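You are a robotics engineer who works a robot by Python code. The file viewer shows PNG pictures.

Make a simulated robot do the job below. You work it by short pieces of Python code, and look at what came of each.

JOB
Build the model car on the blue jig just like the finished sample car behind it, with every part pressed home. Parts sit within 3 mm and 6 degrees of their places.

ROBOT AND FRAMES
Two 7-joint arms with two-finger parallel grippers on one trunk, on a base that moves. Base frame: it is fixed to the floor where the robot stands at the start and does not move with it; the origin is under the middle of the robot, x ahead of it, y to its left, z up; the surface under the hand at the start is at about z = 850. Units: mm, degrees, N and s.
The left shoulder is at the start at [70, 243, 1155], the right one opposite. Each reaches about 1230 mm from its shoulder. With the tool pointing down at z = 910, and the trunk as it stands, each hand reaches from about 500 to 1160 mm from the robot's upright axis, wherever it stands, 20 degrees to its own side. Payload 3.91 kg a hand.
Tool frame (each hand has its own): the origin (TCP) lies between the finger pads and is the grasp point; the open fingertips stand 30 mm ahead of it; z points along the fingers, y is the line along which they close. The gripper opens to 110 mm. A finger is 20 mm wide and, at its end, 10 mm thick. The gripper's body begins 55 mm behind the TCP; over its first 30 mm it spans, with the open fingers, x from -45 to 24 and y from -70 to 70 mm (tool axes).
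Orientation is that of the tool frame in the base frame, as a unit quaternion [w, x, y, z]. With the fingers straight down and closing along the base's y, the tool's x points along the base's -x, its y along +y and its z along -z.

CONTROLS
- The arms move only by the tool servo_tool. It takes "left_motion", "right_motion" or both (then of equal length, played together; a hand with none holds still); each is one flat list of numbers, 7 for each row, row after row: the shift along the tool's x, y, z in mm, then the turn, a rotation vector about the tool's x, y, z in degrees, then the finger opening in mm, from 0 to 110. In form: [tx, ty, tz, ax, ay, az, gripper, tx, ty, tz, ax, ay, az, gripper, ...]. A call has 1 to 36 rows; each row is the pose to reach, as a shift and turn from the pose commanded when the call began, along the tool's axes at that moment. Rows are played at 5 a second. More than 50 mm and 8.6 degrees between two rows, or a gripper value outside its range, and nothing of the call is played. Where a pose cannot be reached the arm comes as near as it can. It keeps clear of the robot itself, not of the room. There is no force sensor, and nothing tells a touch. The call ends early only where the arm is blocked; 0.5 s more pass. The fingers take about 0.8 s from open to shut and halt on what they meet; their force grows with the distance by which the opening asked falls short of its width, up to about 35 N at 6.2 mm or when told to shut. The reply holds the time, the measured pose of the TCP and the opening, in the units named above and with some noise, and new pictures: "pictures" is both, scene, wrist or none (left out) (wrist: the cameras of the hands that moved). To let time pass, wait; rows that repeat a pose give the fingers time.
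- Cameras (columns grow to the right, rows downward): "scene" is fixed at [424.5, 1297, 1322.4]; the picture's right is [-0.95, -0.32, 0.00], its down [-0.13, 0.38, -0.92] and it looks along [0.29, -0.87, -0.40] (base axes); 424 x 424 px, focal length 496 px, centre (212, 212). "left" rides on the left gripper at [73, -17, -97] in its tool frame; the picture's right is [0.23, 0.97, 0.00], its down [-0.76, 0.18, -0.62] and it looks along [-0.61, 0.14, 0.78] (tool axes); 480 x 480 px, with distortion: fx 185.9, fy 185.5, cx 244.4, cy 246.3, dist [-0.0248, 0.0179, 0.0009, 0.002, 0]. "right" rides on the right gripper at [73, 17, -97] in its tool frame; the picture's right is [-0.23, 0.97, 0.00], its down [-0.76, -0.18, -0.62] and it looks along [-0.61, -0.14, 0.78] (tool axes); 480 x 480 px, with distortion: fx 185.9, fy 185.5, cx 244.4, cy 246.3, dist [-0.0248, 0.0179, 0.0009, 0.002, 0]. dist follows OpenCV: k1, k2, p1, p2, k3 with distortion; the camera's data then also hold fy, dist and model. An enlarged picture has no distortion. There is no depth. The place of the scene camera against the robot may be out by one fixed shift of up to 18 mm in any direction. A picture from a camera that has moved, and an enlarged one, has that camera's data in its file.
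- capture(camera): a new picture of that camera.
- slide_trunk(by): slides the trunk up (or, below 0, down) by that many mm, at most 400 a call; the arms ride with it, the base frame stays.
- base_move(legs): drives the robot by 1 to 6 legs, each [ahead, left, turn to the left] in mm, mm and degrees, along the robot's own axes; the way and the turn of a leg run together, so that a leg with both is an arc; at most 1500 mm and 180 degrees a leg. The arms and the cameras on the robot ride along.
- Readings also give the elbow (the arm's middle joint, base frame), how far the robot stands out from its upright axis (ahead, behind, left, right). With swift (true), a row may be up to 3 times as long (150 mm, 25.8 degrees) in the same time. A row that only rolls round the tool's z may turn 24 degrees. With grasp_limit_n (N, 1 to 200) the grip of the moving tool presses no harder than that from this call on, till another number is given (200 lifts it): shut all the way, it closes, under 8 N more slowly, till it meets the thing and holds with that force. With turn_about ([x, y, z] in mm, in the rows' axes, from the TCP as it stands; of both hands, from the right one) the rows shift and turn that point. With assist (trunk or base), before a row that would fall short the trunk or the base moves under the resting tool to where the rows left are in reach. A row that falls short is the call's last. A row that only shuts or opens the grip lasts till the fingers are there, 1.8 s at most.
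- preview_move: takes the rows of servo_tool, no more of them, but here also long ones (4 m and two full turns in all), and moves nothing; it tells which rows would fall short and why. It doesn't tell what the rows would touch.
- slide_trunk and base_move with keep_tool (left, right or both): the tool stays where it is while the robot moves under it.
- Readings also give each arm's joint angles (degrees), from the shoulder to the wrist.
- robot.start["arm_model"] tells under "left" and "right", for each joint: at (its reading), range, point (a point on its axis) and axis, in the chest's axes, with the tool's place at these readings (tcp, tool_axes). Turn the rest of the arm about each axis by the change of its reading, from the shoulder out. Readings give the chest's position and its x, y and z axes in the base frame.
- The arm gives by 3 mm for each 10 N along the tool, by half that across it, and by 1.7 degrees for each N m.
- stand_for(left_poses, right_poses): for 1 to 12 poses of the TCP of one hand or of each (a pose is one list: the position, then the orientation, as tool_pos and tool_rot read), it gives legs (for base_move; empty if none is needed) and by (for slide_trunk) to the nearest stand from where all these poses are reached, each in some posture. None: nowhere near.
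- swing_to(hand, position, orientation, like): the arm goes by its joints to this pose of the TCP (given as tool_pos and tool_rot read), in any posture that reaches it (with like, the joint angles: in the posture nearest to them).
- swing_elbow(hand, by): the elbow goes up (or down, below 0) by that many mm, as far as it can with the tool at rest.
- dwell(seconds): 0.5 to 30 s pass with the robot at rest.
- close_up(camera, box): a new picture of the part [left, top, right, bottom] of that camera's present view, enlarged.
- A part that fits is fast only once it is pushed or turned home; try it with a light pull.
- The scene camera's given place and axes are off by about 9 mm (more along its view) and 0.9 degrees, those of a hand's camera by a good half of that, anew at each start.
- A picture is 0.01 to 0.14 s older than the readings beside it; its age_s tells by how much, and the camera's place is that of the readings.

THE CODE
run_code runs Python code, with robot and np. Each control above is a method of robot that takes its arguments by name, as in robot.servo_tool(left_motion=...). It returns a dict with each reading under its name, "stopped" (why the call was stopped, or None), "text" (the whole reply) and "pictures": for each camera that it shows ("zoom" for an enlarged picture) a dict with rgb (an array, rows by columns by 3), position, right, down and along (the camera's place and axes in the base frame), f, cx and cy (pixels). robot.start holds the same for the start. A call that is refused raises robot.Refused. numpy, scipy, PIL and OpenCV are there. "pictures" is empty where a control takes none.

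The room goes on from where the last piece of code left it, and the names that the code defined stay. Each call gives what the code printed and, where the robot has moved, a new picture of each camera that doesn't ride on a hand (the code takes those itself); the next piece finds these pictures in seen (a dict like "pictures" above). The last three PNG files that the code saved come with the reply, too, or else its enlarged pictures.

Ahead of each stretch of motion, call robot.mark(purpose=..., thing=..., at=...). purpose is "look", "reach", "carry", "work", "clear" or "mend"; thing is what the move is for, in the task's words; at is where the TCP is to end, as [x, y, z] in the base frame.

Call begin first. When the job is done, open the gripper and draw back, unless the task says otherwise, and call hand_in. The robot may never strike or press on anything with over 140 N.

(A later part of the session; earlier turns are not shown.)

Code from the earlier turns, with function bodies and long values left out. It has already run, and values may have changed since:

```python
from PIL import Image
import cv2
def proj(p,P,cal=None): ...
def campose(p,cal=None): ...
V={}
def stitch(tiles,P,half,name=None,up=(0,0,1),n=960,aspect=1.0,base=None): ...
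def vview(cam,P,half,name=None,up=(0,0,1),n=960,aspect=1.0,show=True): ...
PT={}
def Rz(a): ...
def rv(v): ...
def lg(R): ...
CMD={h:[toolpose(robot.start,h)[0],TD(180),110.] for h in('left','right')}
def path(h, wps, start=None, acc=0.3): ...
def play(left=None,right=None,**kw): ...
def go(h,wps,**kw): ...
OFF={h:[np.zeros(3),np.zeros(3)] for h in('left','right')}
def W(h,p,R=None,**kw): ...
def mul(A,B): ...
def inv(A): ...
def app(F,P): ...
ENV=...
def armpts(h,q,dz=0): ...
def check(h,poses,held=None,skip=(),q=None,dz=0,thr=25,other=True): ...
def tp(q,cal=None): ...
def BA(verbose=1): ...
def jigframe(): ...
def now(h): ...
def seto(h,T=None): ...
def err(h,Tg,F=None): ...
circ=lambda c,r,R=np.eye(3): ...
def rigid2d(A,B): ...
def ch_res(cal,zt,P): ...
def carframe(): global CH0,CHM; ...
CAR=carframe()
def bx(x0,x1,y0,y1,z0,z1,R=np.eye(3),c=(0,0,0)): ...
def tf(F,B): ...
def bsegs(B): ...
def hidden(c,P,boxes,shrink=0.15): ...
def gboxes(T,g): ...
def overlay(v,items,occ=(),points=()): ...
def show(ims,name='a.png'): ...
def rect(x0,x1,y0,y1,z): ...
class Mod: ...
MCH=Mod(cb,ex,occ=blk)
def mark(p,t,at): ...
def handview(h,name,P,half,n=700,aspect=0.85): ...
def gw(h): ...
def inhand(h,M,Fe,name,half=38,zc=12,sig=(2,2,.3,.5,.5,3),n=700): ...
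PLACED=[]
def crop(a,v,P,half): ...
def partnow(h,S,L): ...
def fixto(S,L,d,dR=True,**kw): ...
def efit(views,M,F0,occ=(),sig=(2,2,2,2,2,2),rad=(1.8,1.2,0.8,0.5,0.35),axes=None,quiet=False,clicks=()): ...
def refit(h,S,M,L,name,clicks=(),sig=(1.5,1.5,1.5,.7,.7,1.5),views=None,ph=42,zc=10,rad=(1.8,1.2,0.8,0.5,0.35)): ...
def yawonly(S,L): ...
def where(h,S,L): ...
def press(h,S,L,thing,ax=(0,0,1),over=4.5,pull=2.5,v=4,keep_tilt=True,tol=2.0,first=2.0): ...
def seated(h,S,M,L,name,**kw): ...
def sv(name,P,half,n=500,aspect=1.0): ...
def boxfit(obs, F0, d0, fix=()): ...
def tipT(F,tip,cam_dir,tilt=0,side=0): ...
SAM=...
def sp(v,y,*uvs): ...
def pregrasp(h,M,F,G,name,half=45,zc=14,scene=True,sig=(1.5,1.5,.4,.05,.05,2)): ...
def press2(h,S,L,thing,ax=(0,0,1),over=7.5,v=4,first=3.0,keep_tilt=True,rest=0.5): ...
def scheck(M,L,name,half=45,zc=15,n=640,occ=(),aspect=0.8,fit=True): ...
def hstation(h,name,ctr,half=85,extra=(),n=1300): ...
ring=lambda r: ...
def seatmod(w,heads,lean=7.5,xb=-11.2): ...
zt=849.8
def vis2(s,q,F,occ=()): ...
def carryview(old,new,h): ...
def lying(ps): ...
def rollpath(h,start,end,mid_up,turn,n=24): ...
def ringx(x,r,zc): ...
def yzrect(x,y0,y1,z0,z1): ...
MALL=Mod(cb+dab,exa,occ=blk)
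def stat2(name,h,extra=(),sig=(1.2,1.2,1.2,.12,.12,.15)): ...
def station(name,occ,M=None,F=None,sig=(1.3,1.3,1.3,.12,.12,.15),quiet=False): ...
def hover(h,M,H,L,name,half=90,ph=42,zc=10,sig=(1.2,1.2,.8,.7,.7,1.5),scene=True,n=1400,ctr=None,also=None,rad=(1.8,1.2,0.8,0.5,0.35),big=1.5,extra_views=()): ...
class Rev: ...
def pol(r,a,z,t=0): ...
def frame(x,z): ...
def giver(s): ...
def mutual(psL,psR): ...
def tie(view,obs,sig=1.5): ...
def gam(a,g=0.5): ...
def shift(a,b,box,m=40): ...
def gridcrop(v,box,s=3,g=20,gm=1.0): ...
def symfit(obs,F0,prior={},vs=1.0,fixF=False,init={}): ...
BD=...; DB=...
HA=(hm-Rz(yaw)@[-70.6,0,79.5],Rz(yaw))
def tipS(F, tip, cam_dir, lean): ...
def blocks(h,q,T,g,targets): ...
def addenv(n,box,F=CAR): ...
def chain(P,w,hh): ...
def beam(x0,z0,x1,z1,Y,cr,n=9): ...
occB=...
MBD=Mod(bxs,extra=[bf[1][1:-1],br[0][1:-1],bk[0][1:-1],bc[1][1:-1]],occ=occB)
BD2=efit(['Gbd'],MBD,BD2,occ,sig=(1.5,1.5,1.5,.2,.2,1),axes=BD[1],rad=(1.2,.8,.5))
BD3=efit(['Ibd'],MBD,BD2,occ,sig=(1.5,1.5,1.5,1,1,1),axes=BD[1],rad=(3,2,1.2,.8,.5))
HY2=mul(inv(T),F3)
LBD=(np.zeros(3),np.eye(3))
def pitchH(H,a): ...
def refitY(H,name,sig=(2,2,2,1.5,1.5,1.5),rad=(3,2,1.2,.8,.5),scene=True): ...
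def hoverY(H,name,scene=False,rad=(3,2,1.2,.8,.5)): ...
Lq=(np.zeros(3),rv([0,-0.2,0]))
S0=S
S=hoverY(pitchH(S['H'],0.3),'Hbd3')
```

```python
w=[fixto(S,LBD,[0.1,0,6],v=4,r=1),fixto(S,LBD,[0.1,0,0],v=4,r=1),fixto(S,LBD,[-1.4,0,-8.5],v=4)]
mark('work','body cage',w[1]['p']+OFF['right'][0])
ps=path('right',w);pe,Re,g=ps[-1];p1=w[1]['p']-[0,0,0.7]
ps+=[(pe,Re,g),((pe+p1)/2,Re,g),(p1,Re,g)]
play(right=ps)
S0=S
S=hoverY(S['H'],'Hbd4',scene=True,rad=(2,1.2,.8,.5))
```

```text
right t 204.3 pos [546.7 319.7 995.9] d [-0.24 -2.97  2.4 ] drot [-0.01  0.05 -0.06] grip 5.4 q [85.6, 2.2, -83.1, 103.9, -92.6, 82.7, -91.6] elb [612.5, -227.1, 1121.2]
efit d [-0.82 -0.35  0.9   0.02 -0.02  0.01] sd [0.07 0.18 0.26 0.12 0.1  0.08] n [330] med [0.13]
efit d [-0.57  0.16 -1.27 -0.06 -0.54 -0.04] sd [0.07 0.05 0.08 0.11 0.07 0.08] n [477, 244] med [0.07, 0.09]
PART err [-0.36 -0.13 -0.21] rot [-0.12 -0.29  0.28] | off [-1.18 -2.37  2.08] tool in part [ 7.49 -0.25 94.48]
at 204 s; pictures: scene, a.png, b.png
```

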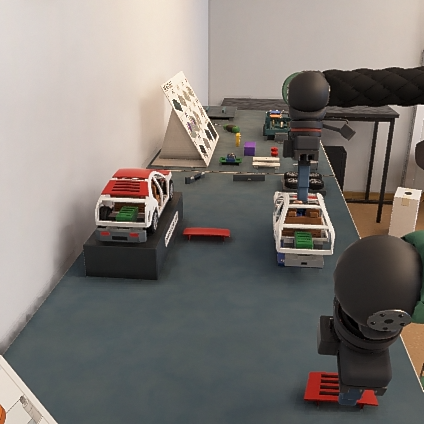

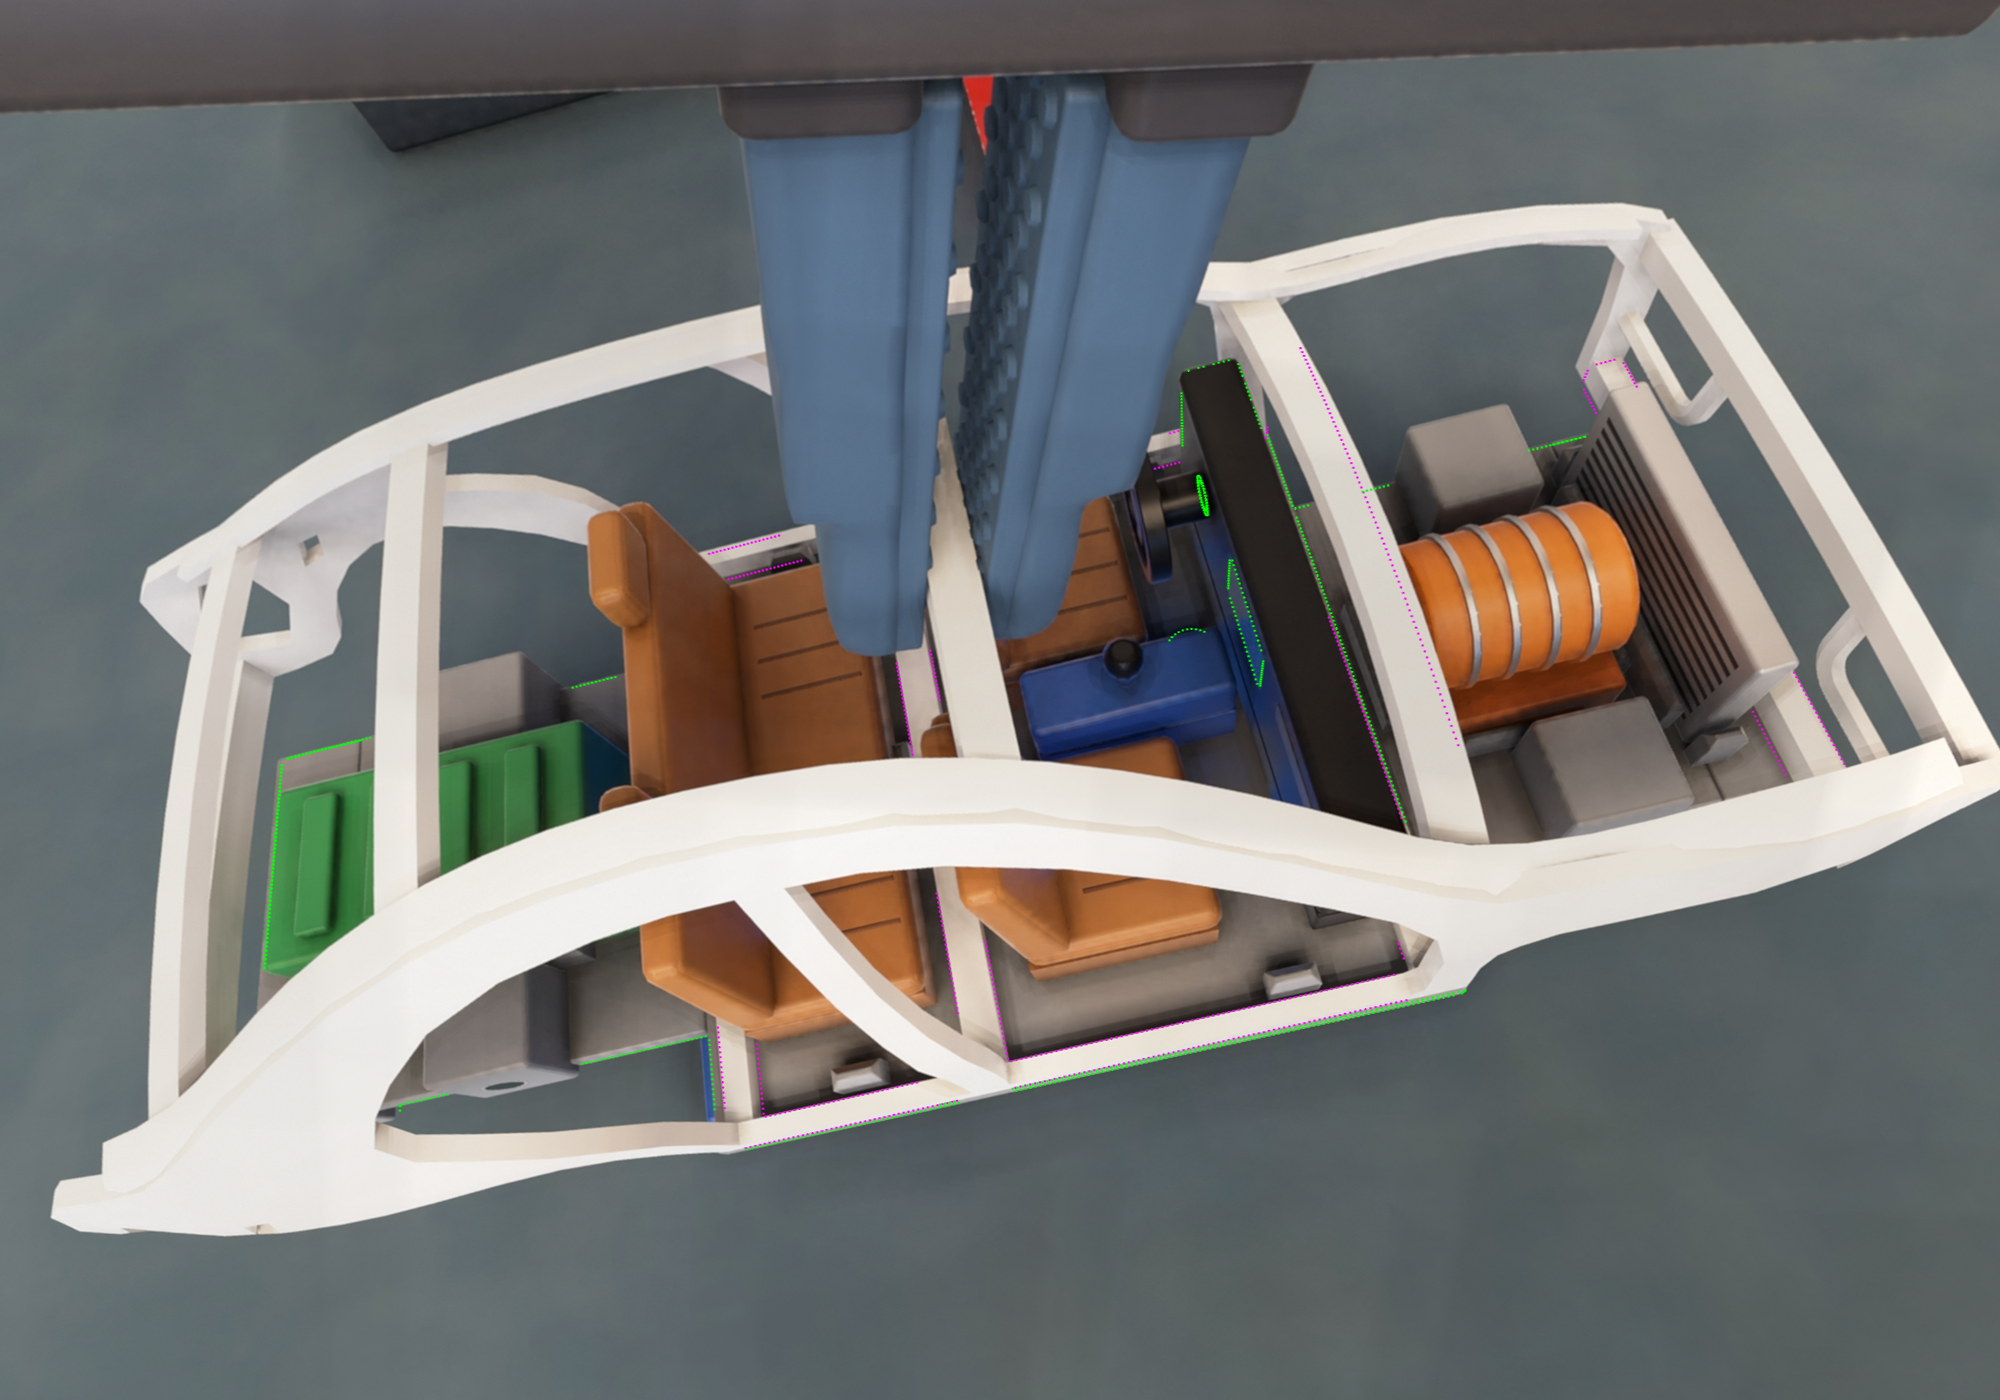

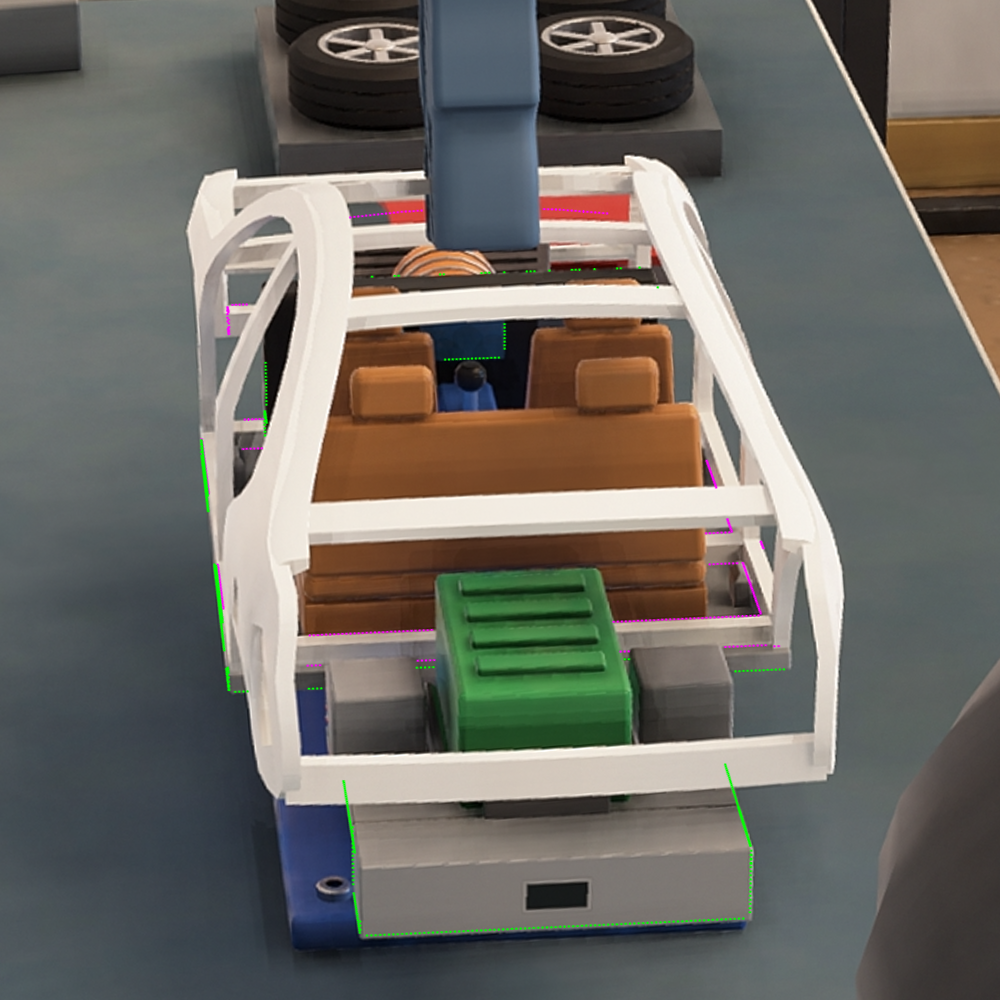

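```python
sv('t0',app(CAR,[-60,0,10]),70,n=1400,aspect=0.5)
pl=[B for m,l in PLACED for B in m.at(mul(CAR,l))]
efit(['t0'],MBD,CAR,pl+MCH.at(CAR),sig=(.01,1,2,1,.01,.01),axes=CAR[1],rad=(1.5,1,.6,.4))
show([overlay('t0',[(MBD,CAR)],pl+MCH.at(CAR))],'a.png')
Pr=np.array([575,30,860.])
vview('right',Pr,60,'Rroof',n=900,aspect=0.8,show=False)
show([V['Rroof']['rgb']],'b.png')
print([k for k in V if V[k]['cam']=='right'])
```

```text
efit d [-0.   -0.15 -0.59 -0.24 -0.    0.  ] sd [0.01 0.22 0.06 0.1  0.01 0.01] n [150] med [0.06]
['R0a', 'R0b', 'R0fp', 'R0fm', 'Ren', 'Rba', 'Gen', 'R1bR', 'R1bF', 'R1body', 'Ien', 'Hen', 'Ien_c', 'Cen', 'Gsw', 'Isw', 'Wr', 'Wr3', 'Rda', 'R2body', 'Gba', 'Iba', 'Hba', 'Hba2', 'Gbd', 'Ibd', 'Ibd2', 'Hbd', 'Hbd2', 'Hbd3', 'Hbd4', 'Rroof']
at 204 s; pictures: a.png, b.png
```

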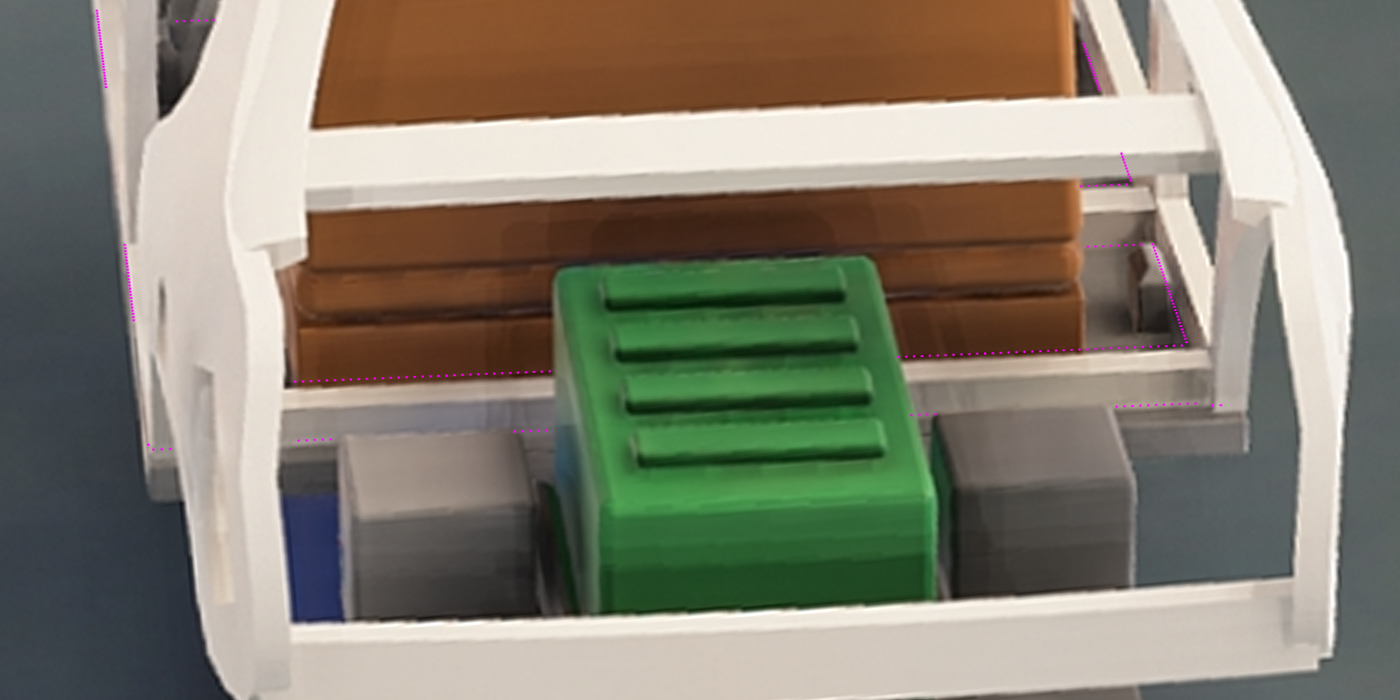

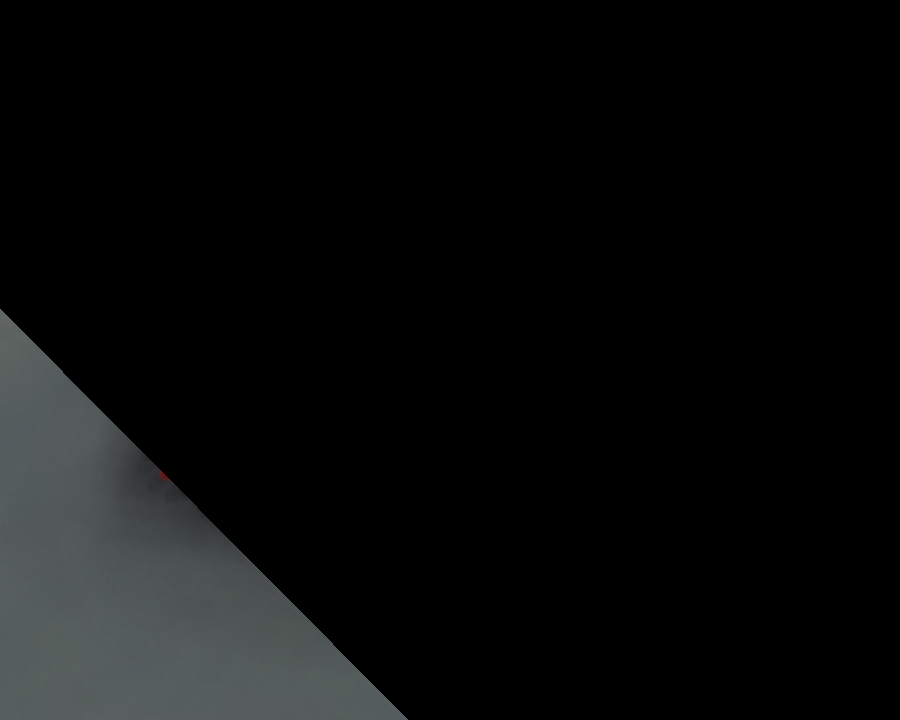

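```python
LBD=(np.array([-0.2,0,-0.55]),np.eye(3));BODY=mul(CAR,LBD)
for i,B in enumerate(occB):ENV['cage%d'%i]=tf(BODY,B)
yr=np.degrees(np.arctan2(*(PT['roofFR']-PT['roofFL'])[[1,0]]));RF=((PT['roofFL']+PT['roofFR'])/2-Rz(yr)@[-30.3,39,83.8],Rz(yr));print(RF[0],yr)
GR=tipS(RF,[-30.3,0,81.5],-90,0)
c=CMD['right']
mark('clear','body cage',c[0]-40*c[1][:,2])
pre=[(c[0],c[1],15)]*2
psR=pre+path('right',[dict(p=c[0]-35*c[1][:,2],g=18,v=22,r=12),dict(p=c[0]+[15,-90,45],g=35,r=50),W('right',GR[0]+[-8,40,110],GR[1],g=70,r=50),W('right',GR[0]+[0,0,28],GR[1],g=70,v=25)],start=pre[-1])
check('right',psR,thr=9)
mark('reach','roof panel',GR[0])
play(right=psR)
handview('right','Grf',app(RF,[-30.3,0,82]),62,n=1100,aspect=0.9)
handview('left','Gha',app(HA,[-87,0,68]),62,n=1100,aspect=0.9)
show([V['Grf']['rgb']],'a.png');show([V['Gha']['rgb']],'b.png')
```

```text
[575.7   -1.78 777.06] -77.76944200593127
right 16 rows; ik err 0.3 q end [  84.   29.  -90.  122.  -96.   90. -100.] {'fing-s2B': (5.4, 1), 'fing-s1B': (5.4, 1), 'fing-cage89': (5.3, 0), 'fing-cage90': (3.3, 0), 'fing-cage91': (3.3, 0), 'fing-cage92': (3.3, 0), 'fing-cage93': (3.3, 1), 'fing-cage94': (5.9, 1)}
right t 208.6 pos [569.4  26.5 917. ] d [-1.38 -3.33  1.94] drot [-0.04  0.34  0.06] grip 70.2 q [83.6, 29.7, -89.0, 123.1, -96.0, 91.0, -99.1] elb [553.3, -477.4, 1103.0]
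at 209 s; pictures: scene, a.png, b.png
```

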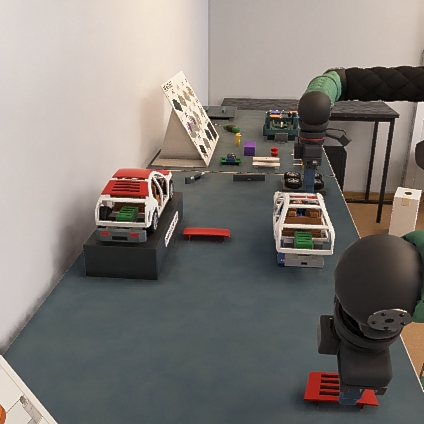

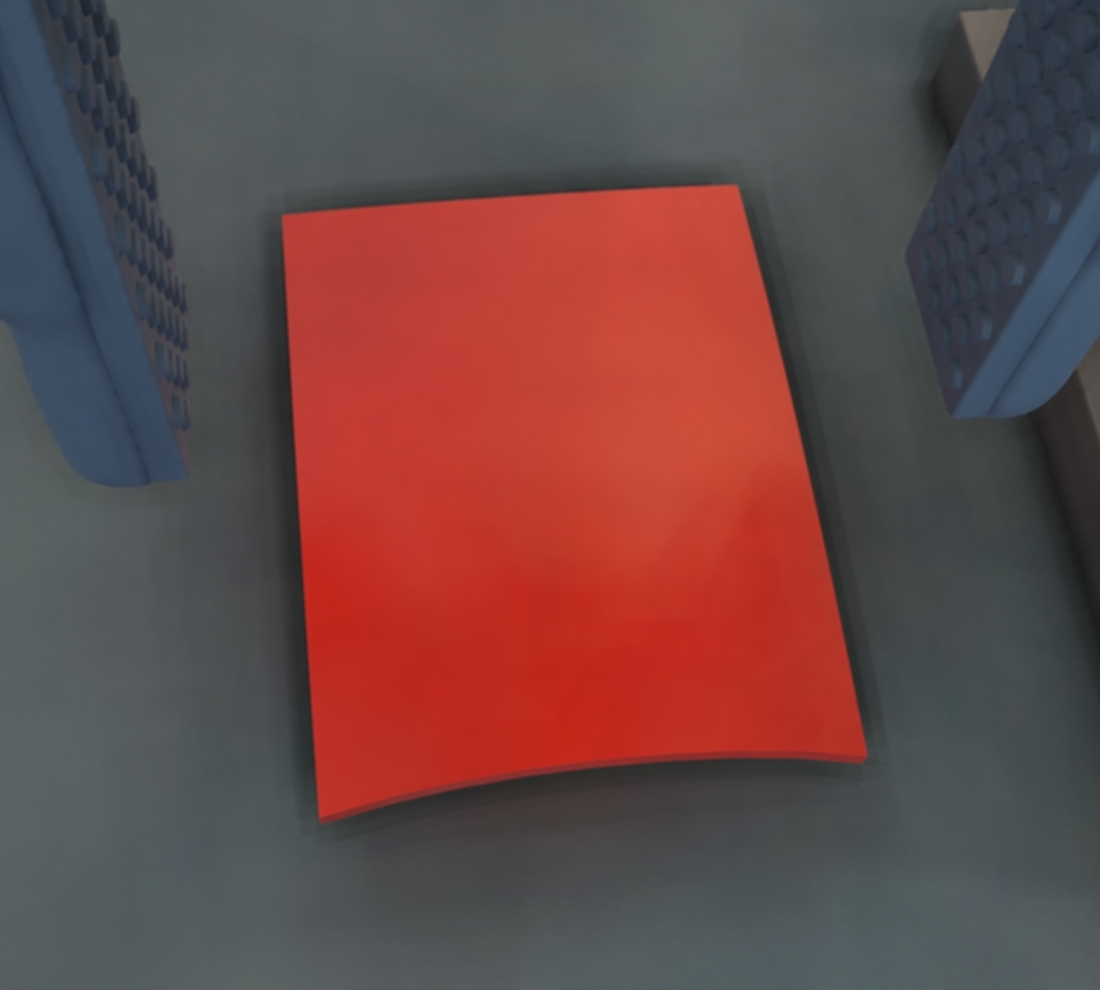

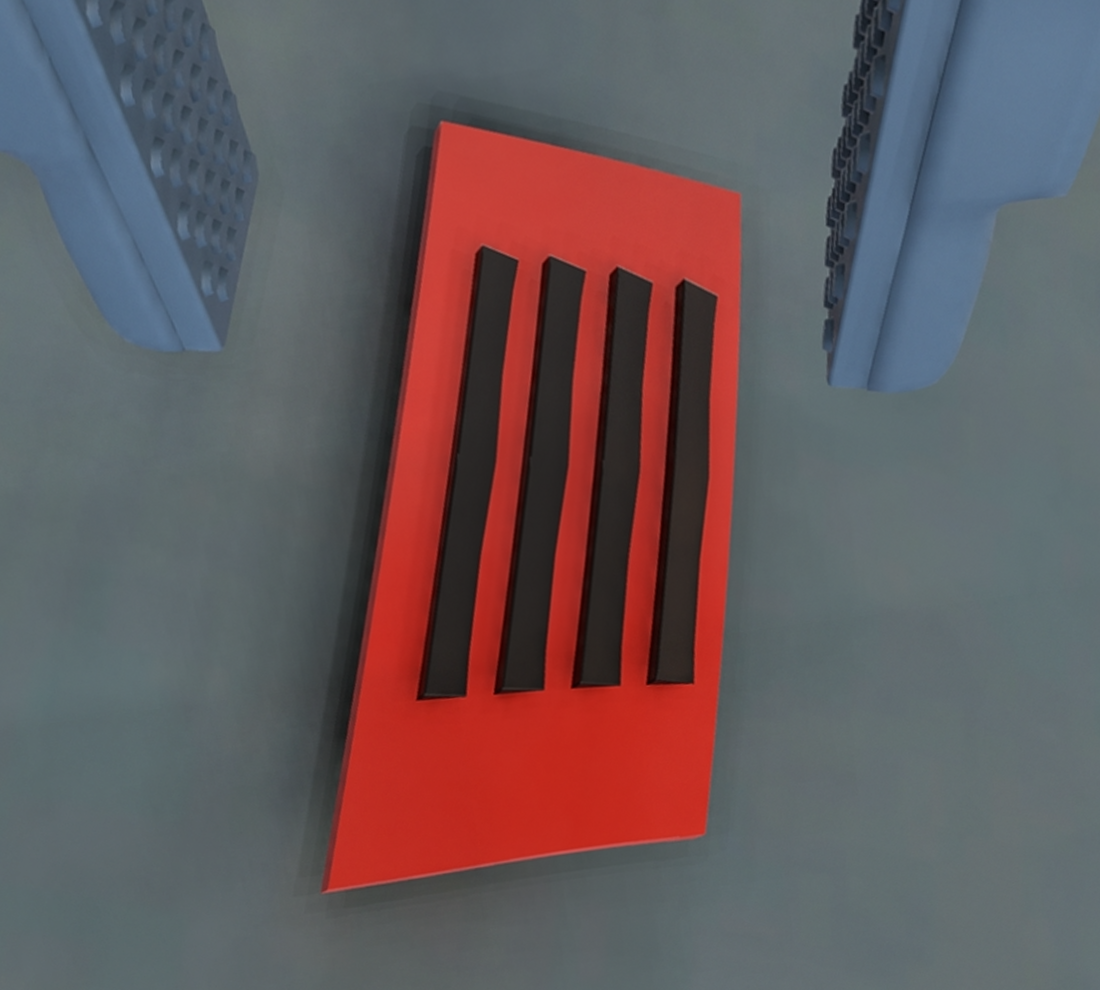

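```python
def findviews(P,minres=4,cam=None):
    o=[]
    for k,q in V.items():
        if cam and q['cam']!=cam:continue
        u=proj(q,P);H_,W_=q['rgb'].shape[:2];c,R=campose(q)
        if 0<u[0]<W_ and 0<u[1]<H_ and (P-c)@R[:,2]>0:o.append((k,round(q['f']/np.linalg.norm(P-c),1)))
    return o
Pr=app(RF,[-30.3,0,82]);print(findviews(Pr))
print(findviews(app(SAM,[-30,0,84])))
ims=[]
for v in('S0r','S0mid','S0jig'):
    try:
        q=stitch(V[v]['tiles'],Pr,50,'rf_'+v,n=800,aspect=0.5);ims.append(q['rgb'])
    except Exception as e:print(v,e)
Image.fromarray(np.vstack(ims)).save('a.png')
sv('SsamT',app(SAM,[-20,0,80]),62,n=1300,aspect=0.6);show([V['SsamT']['rgb']],'b.png')
```

```text
[('S0jig', np.float64(3.5)), ('S0r', np.float64(2.5)), ('R0a', np.float64(2.8)), ('L0r', np.float64(2.6)), ('S4', np.float64(3.9)), ('t1', np.float64(7.4)), ('Hrads', np.float64(5.3)), ('Hdas', np.float64(4.1)), ('Cda', np.float64(4.7)), ('Hs2s', np.float64(5.2)), ('Hs1s', np.float64(5.5)), ('Hbes', np.float64(3.4)), ('R1body', np.float64(1.7)), ('Hens', np.float64(5.2)), ('Wl', np.float64(4.3)), ('Hsw4', np.float64(3.2)), ('Hsw5', np.float64(3.3)), ('Hsw6', np.float64(3.3)), ('Hsw7', np.float64(3.3)), ('Hbds', np.float64(3.7)), ('Hbd2s', np.float64(3.7)), ('Hbd3s', np.float64(3.8)), ('Hbd4s', np.float64(3.8)), ('Rroof', np.float64(7.5)), ('Grf', np.float64(8.9))]
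[('L0fm', np.float64(2.4)), ('Lsam', np.float64(5.1)), ('LsamM', np.float64(8.8)), ('LsamR', np.float64(9.2)), ('SsamR', np.float64(6.9))]
at 209 s; pictures: a.png, b.png
```

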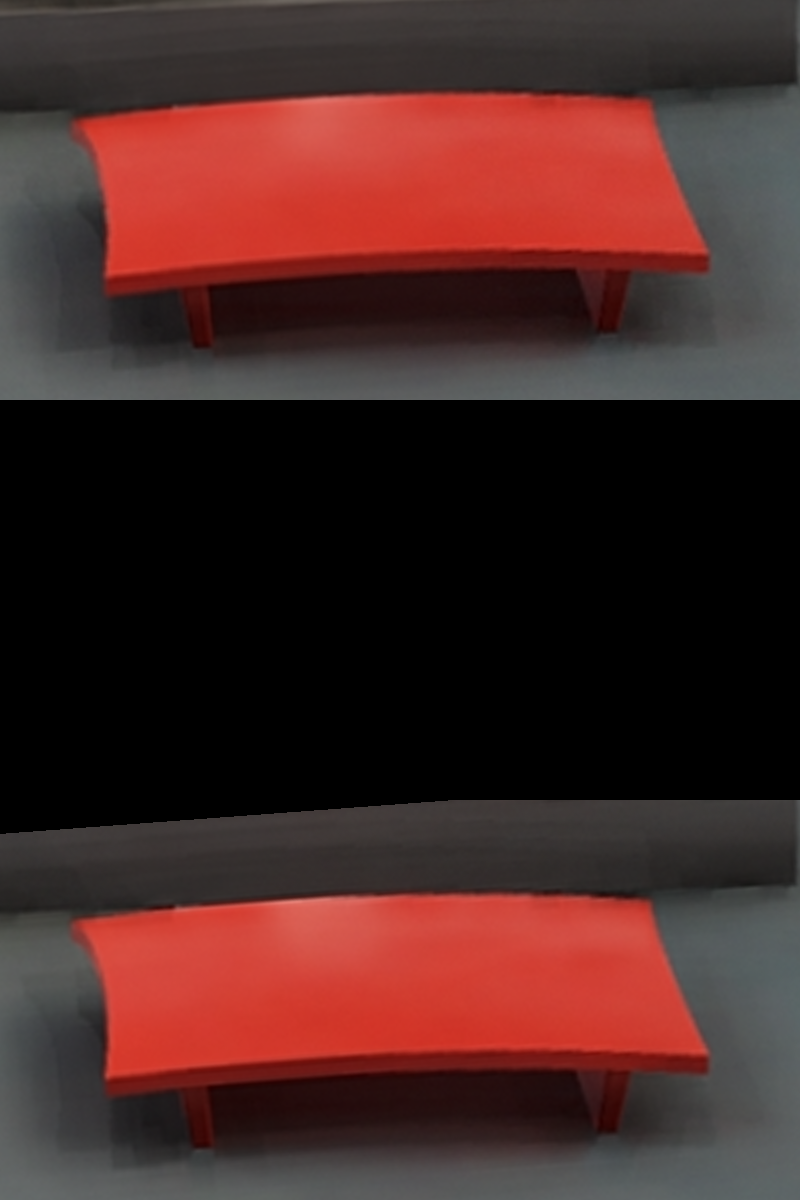

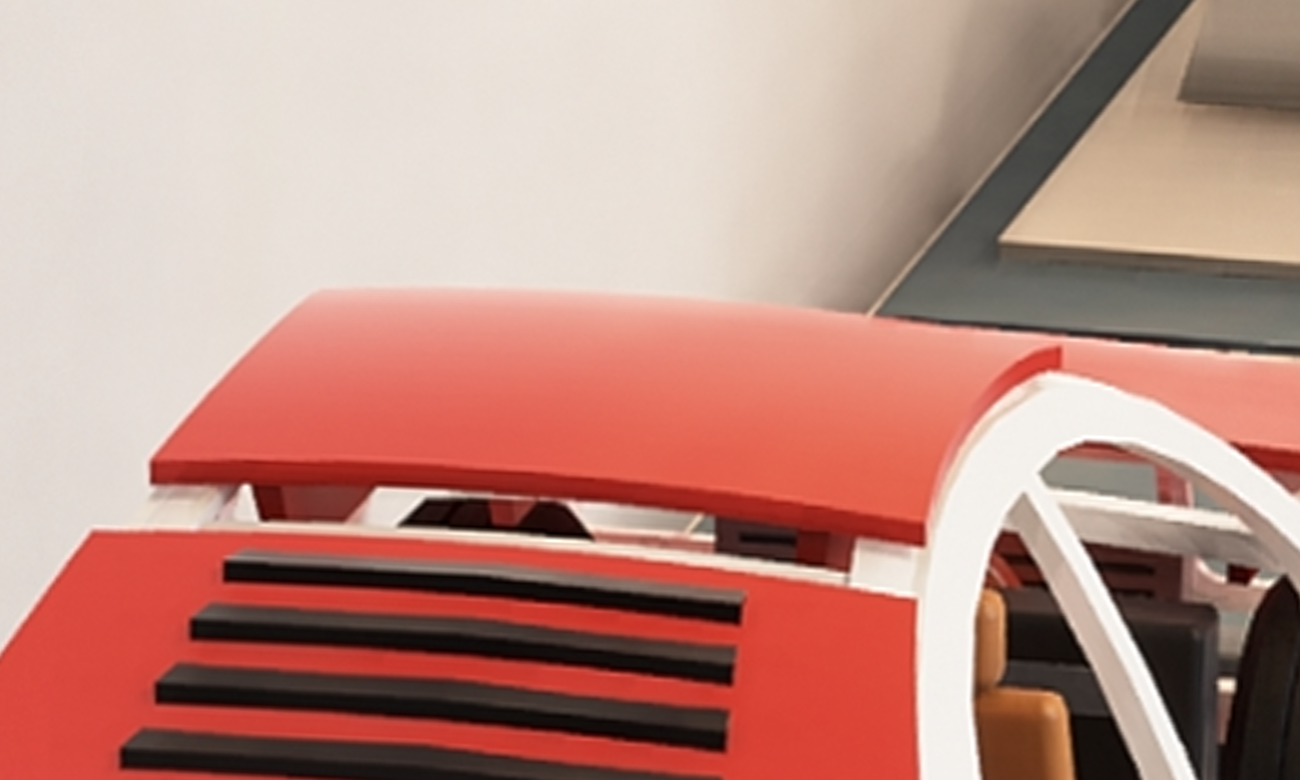

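```python
ob=[('r',1,'rf_S0r',(106,275)),('r',-1,'rf_S0r',(708,253)),('f',1,'rf_S0r',(72,118)),('f',-1,'rf_S0r',(650,100)),
('r',1,'Grf',(282,214)),('f',1,'Grf',(738,185)),('r',-1,'Grf',(319,817)),('f',-1,'Grf',(867,753)),('r',1,'R0a',(313,716)),('f',1,'R0a',(470,681)),
('fo',1,'rf_S0r',(193,348)),('fo',-1,'rf_S0r',(617,332)),('fi',1,'rf_S0r',(213,347)),('fi',-1,'rf_S0r',(597,333)),('rb',1,'rf_S0r',(106,296)),('rb',-1,'rf_S0r',(708,271))]
RF2,PR,DR=symfit(ob,RF,prior={'r':{0:-58.2},'fo':{2:zt-RF[0][2]},'fi':{2:zt-RF[0][2]},'rb':{0:-58.2}})
print('sample')
ob=[('r',1,'SsamT',(150,461)),('r',-1,'SsamT',(924,523)),('f',-1,'SsamT',(1061,346)),('r',-1,'LsamR',(591,122)),('f',-1,'LsamM',(328,105)),
('hh',1,'SsamT',(91,531)),('hh',-1,'SsamT',(917,601)),('hh',-1,'LsamR',(472,158)),('hl',1,'SsamR',(198,481)),('hl',-1,'SsamR',(866,541)),('hl',-1,'LsamR',(134,320)),
('ho',-1,'Lsam',(1233,376)),('ho',1,'Lsam',(1140,244)),('ho',-1,'R0b',(166,421)),('ho',1,'R0b',(143,190)),('hf',-1,'Lsam',(1546,418)),('hf',-1,'R0b',(282,371)),('hf',1,'R0b',(253,143))]
_,PS,DS=symfit(ob,SAM,fixF=True,vs=0.5)
print('hatch')
ob=[('hl',1,'Gha',(441,122)),('hh',1,'Gha',(741,194)),('hl',-1,'Gha',(329,888)),('hh',-1,'Gha',(706,834)),
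('hl',1,'Sha',(166,505)),('hl',-1,'Sha',(934,396)),('hh',1,'Sha',(187,214)),('hh',-1,'Sha',(805,133)),('hlb',1,'Sha',(166,519)),('hlb',-1,'Sha',(934,410)),('hlb',-1,'Gha',(323,892)),
('fo',1,'Sha',(313,539)),('fo',-1,'Sha',(781,472)),('fi',1,'Sha',(332,536)),('fi',-1,'Sha',(763,474)),('fo',1,'L0l',(543,284)),('fo',-1,'L0l',(313,307))][:-2]
HA2,PH,DH=symfit(ob,HA,prior={'hh':{0:-70.6},'fo':{2:zt-HA[0][2]},'fi':{2:zt-HA[0][2]}})
```

```text
pose [578.04  -1.32 777.06] yaw -77.39 {'Grf': array([ 0.55, -0.  ,  0.45]), 'R0a': array([-0.27,  0.01, -0.16]), 'rf_S0r': array([-0.26, -0.01,  0.08])}
f [-1.9  36.87 83.98] [0.2 0.2 0.1 0.1 0.1]
fi [-55.23  23.77  72.74] [0. 0.]
fo [-55.24  26.25  72.74] [0. 0.]
r [-58.2   37.14  83.83] [0.1 0.1 0.1 0.  0.1]
rb [-58.2   37.12  81.3 ] [0.2 0.2]
sample
pose [885.32 403.84 940.67] yaw -77.30 {'Lsam': array([-0.16,  0.27,  0.33]), 'LsamM': array([ 0.09, -0.09,  0.43]), 'LsamR': array([ 0.36, -0.4 ,  0.38]), 'R0b': array([ 0.19, -0.27, -0.33]), 'SsamR': array([ 0.47,  0.38, -0.28]), 'SsamT': array([ 0.45,  0.42, -0.54])}
f [-2.7  36.83 82.79] [0.1 0.1]
hf [116.54  50.67  43.86] [0.5 0.5 0.7]
hh [-71.1   39.07  79.28] [0.1 0.  0.1]
hl [-104.41   47.48   62.24] [0.3 0.2 0.1]
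ho [68.16 51.68 50.76] [1.1 0.1 1.1 1. ]
r [-59.63  36.9   82.87] [0.1 0.  0.1]
hatch
pose [437.95 675.89 798.88] yaw -77.60 {'Gha': array([ 0.45,  0.08, -0.18]), 'Sha': array([-0.45, -0.08,  0.24])}
fi [-100.72   27.16   50.92] [0.  0.1]
fo [-100.78   29.49   50.92] [0. 0.]
hh [-70.6   39.12  79.64] [0.  0.  0.1 0.1]
hl [-103.87   47.72   62.64] [0.1 0.  0.1 0.1]
hlb [-103.76   47.8    60.33] [0.1 0.  0.1]
at 209 s; pictures: none, as the robot has not moved
```

```python
def edgeprof(v,F,P0,P1,plane_n,chan,rng=(-2,8),n=40):
    # search along image normal for strongest edge; intersect with plane through P0 with normal plane_n
    q=V[v];im=cv2.GaussianBlur(chan(q['rgb'].astype(np.float32)),(0,0),1.0);o=[]
    up=np.cross(plane_n,[1,0,0.]);up*=np.sign(up[2]);up/=np.linalg.norm(up)
    ss=np.arange(rng[0],rng[1],0.02)
    for t in np.linspace(0.02,0.98,n):
        P=np.array(P0)*(1-t)+np.array(P1)*t;uv=(proj(q,app(F,P+ss[:,None]*up))-0.5).astype(np.float32)
        pr=cv2.remap(im,uv[None,:,0],uv[None,:,1],cv2.INTER_CUBIC)[0];g=np.abs(np.gradient(cv2.GaussianBlur(pr[None],(0,0),3)[0]))
        o.append((P[0],ss[g.argmax()]))
    return np.array(o)
red=lambda a:a[...,0]-a[...,1]
e1=edgeprof('Grf',(RF2[0]+DR['Grf'],RF2[1]),[-58.2,-37.14,81.3],[-1.9,-36.87,81.45],[0,-1,0.5],red,(-1,6))
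e1b=edgeprof('Grf',(RF2[0]+DR['Grf'],RF2[1]),[-58.2,37.14,83.83],[-1.9,36.87,83.98],[0,1,0.2],red,(-2,8))
def cub(e,x0):
    u=(e[:,0]-x0)/28;p=np.polyfit(u,e[:,1],3);r=e[:,1]-np.polyval(p,u);ok=np.abs(r)<3*np.median(np.abs(r))+.02;p=np.polyfit(u[ok],e[ok,1],3);return np.round(p,3),np.round(np.median(np.abs(r)),3)
print('panel',cub(e1,-30.05),cub(e1b,-30.05))
lum=lambda a:a.mean(2)
for v,F in(('Gbd',BD2),('Ibd',BD3)):
    e2=edgeprof(v,F,[-58.9,-30.3,80.3],[-2.6,-30.3,80.3],[0,-1,0.5],lum,(-2,7));print(v,cub(e2,-30.75))
e3=edgeprof('Sbody',(BD[0]+DB['Sbody'],BD[1]),[-58.9,-30.3,80.3],[-2.6,-30.3,80.3],[0,-1,0.5],lum,(-2,5));print('scene',cub(e3,-30.75))
print(np.round(e1[::3].T,2));print(np.round(e2[::3].T,2));print(np.round(e3[::3].T,2))
```

```text
panel (array([ 0.14, -3.76, -0.18,  3.6 ]), np.float64(0.041)) (array([ 0.02, -0.77,  0.15,  0.78]), np.float64(0.051))
Gbd (array([ 0.08, -3.72,  0.04,  3.66]), np.float64(0.1))
Ibd (array([ 0.05, -3.71, -0.  ,  3.49]), np.float64(0.074))
scene (array([ 0.01, -3.4 ,  0.09,  3.56]), np.float64(0.063))
[[-57.07 -52.92 -48.76 -44.6  -40.44 -36.29 -32.13 -27.97 -23.81 -19.66 -15.5  -11.34  -7.18  -3.03]
 [  0.1    1.16   1.98   2.72   3.18   3.42   3.58   3.5    3.32   3.02   2.56   1.88   1.04  -0.06]]
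[[-57.77 -53.62 -49.46 -45.3  -41.14 -36.99 -32.83 -28.67 -24.51 -20.36 -16.2  -12.04  -7.88  -3.73]
 [ -0.1    1.     1.82   2.54   2.98   3.32   3.36   3.46   3.28   2.9    2.54   1.9    1.08  -0.08]]
[[-57.77 -53.62 -49.46 -45.3  -41.14 -36.99 -32.83 -28.67 -24.51 -20.36 -16.2  -12.04  -7.88  -3.73]
 [  0.28   1.28   2.12   2.66   3.06   3.42   3.38   3.46   3.38   3.16   2.8    2.14   1.44   0.32]]
at 209 s; pictures: none, as the robot has not moved
```

```python
class Pan:
    # r,f: (X,Y,ztop) of rear and front corners; cr: crown rear, front; sag: bulge of the side edges (z, and inward Y)
    def __init__(s,r,f,cr,sag,sy,t=2.45,fins=None,prof=None):
        s.r=np.array(r,float);s.f=np.array(f,float);s.cr=cr;s.sag=sag;s.sy=sy;s.t=t;s.prof=prof
        u=np.linspace(0.04,0.96,50);v=np.linspace(-0.96,0.96,80)
        s.E=[(s.surf(0*v,v),np.array([-1.,0,0])),(s.surf(0*v+1,v),np.array([1.,0,0]))]
        for g in(1,-1):
            P=s.surf(u,0*u+g);d=P[-1]-P[0];n=np.array([-d[1],d[0],0])*g;s.E.append((P,n/np.linalg.norm(n)))
        s.boxes=[]
        for a in(0,1/3,2/3):
            p0=s.surf(np.array([a]),np.array([.6]))[0]*[1,0,1];p1=s.surf(np.array([a+1/3]),np.array([.6]))[0]*[1,0,1]
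            s.boxes+=chain(np.array([p0,p1])-[0,0,t/2],2*s.surf(np.array([a+1/6]),np.array([1.]))[0,1],t+1.5)
        if fins:s.boxes+=fins
    def surf(s,u,v):
        k=4*u*(1-u);P=s.r[None]*(1-u[:,None])+s.f[None]*u[:,None]
        dz,dy=(s.sag*k,-s.sy*k) if s.prof is None else s.prof(u)
        return np.c_[P[:,0],(P[:,1]+dy)*v,P[:,2]+dz+(s.cr[0]*(1-u)+s.cr[1]*u)*(1-v**2)]
    def at(s,F):return [tf(F,B) for B in s.boxes]
    def vis(s,q,F,occ=()):
        occ=q.get('occ',occ);c,R=campose(q);cl=app(inv(F),c);P=[];D=[]
        for j,(E,n) in enumerate(s.E):
            d=np.gradient(E,axis=0);d/=np.linalg.norm(d,axis=1)[:,None];face=((cl-E)@n>0)
            P.append(E-np.outer(face,[0,0,s.t]));D.append(d)
        s.P=np.vstack(P);s.D=np.vstack(D);Pw=app(F,s.P);uv=proj(q,Pw);H,Wd=q['rgb'].shape[:2]
        ok=(uv[:,0]>8)&(uv[:,0]<Wd-8)&(uv[:,1]>8)&(uv[:,1]<H-8)
        # drop edge points that lie behind the panel's own bulge
        U,Vv=np.meshgrid(np.linspace(0,1,25),np.linspace(-1,1,25));Sx=proj(q,app(F,s.surf(U.ravel(),Vv.ravel()))).reshape(25,25,2)
        m=np.zeros((H,Wd),np.uint8)
        for i in range(24):
            for j in range(24):cv2.fillConvexPoly(m,np.round(np.clip(Sx[[i,i+1,i+1,i],[j,j,j+1,j+1]],-5000,5000)-.5).astype(np.int32),1)
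        m=cv2.erode(m,np.ones((7,7),np.uint8));ii=np.clip(uv.astype(int),0,[Wd-1,H-1]);ok&=m[ii[:,1],ii[:,0]]==0
        return ok&~hidden(c,Pw,occ,0)
MRF=Pan((-58.9,37.1,82.9),(-2.6,36.9,83.0),(1.4,1.4),3.25,1.6,fins=[bx(-56,-5.5,g*25.3-1.8,g*25.3+1.8,71.9,83) for g in(1,-1)])
MHA=Pan((-103.9,47.7,62.4),(-70.6,39.1,79.4),(1.85,1.9),0.9,0.4,t=2.35,fins=[bx(-100.8,-74,g*28.3-1.6,g*28.3+1.6,50.7,63) for g in(1,-1)])
RF3=mul(RF2,(np.array([0.7,0,0.93]),np.eye(3)));HA3=mul(HA2,(np.array([0,0,0.24]),np.eye(3)))
Tl=now('left');Tr=now('right')
RF4=efit(['Grf'],MRF,RF3,gboxes(Tr,gw('right')),sig=(1.5,1.5,1.5,.1,.1,1),axes=RF3[1]);HA4=efit(['Gha'],MHA,HA3,gboxes(Tl,gw('left')),sig=(1.5,1.5,1.5,.1,.1,1),axes=HA3[1])
efit(['Sha'],MHA,HA3,[],sig=(1.5,1.5,.3,.1,.1,1),axes=HA3[1]);efit(['rf_S0r'],MRF,RF3,[],sig=(1.5,1.5,.3,.1,.1,1),axes=HA3[1])
show([overlay('Grf',[(MRF,RF4)]),overlay('Gha',[(MHA,HA4)])],'a.png')
show([overlay('Sha',[(MHA,HA3)]),overlay('rf_S0r',[(MRF,RF3)])],'b.png')
print('sample');Fs=[efit(['SsamR','LsamR'],MHA,SAM,[],sig=(1,1,1,.1,.1,.1),axes=SAM[1]),efit(['SsamT'],MRF,SAM,[],sig=(.01,1,1,.1,.1,.1),axes=SAM[1])]
show([overlay('SsamR',[(MHA,SAM),(MRF,SAM),(MBD,SAM)])],'c.png')
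```

```text
efit d [ 0.1   0.14  1.04 -0.06 -0.01 -0.02] sd [0.15 0.19 0.18 0.09 0.1  0.09] n [257] med [0.06]
efit d [-0.18  0.29  0.29  0.06 -0.01 -0.02] sd [0.14 0.26 0.25 0.09 0.1  0.09] n [260] med [0.07]
efit d [-0.03 -0.49  0.15 -0.03  0.04  0.03] sd [0.42 0.37 0.27 0.1  0.1  0.18] n [259] med [0.07]
efit d [ 0.53 -0.11  0.11 -0.   -0.09  0.17] sd [0.75 0.46 0.26 0.09 0.08 0.46] n [224] med [0.12]
sample
efit d [-1.06  0.33 -0.51 -0.05  0.   -0.02] sd [0.16 0.17 0.14 0.07 0.09 0.09] n [260, 193] med [0.07, 0.1]
efit d [-0.    0.02 -0.52 -0.02 -0.01  0.  ] sd [0.01 0.26 0.11 0.09 0.08 0.1 ] n [233] med [0.13]
at 209 s; pictures: b.png, c.png
```

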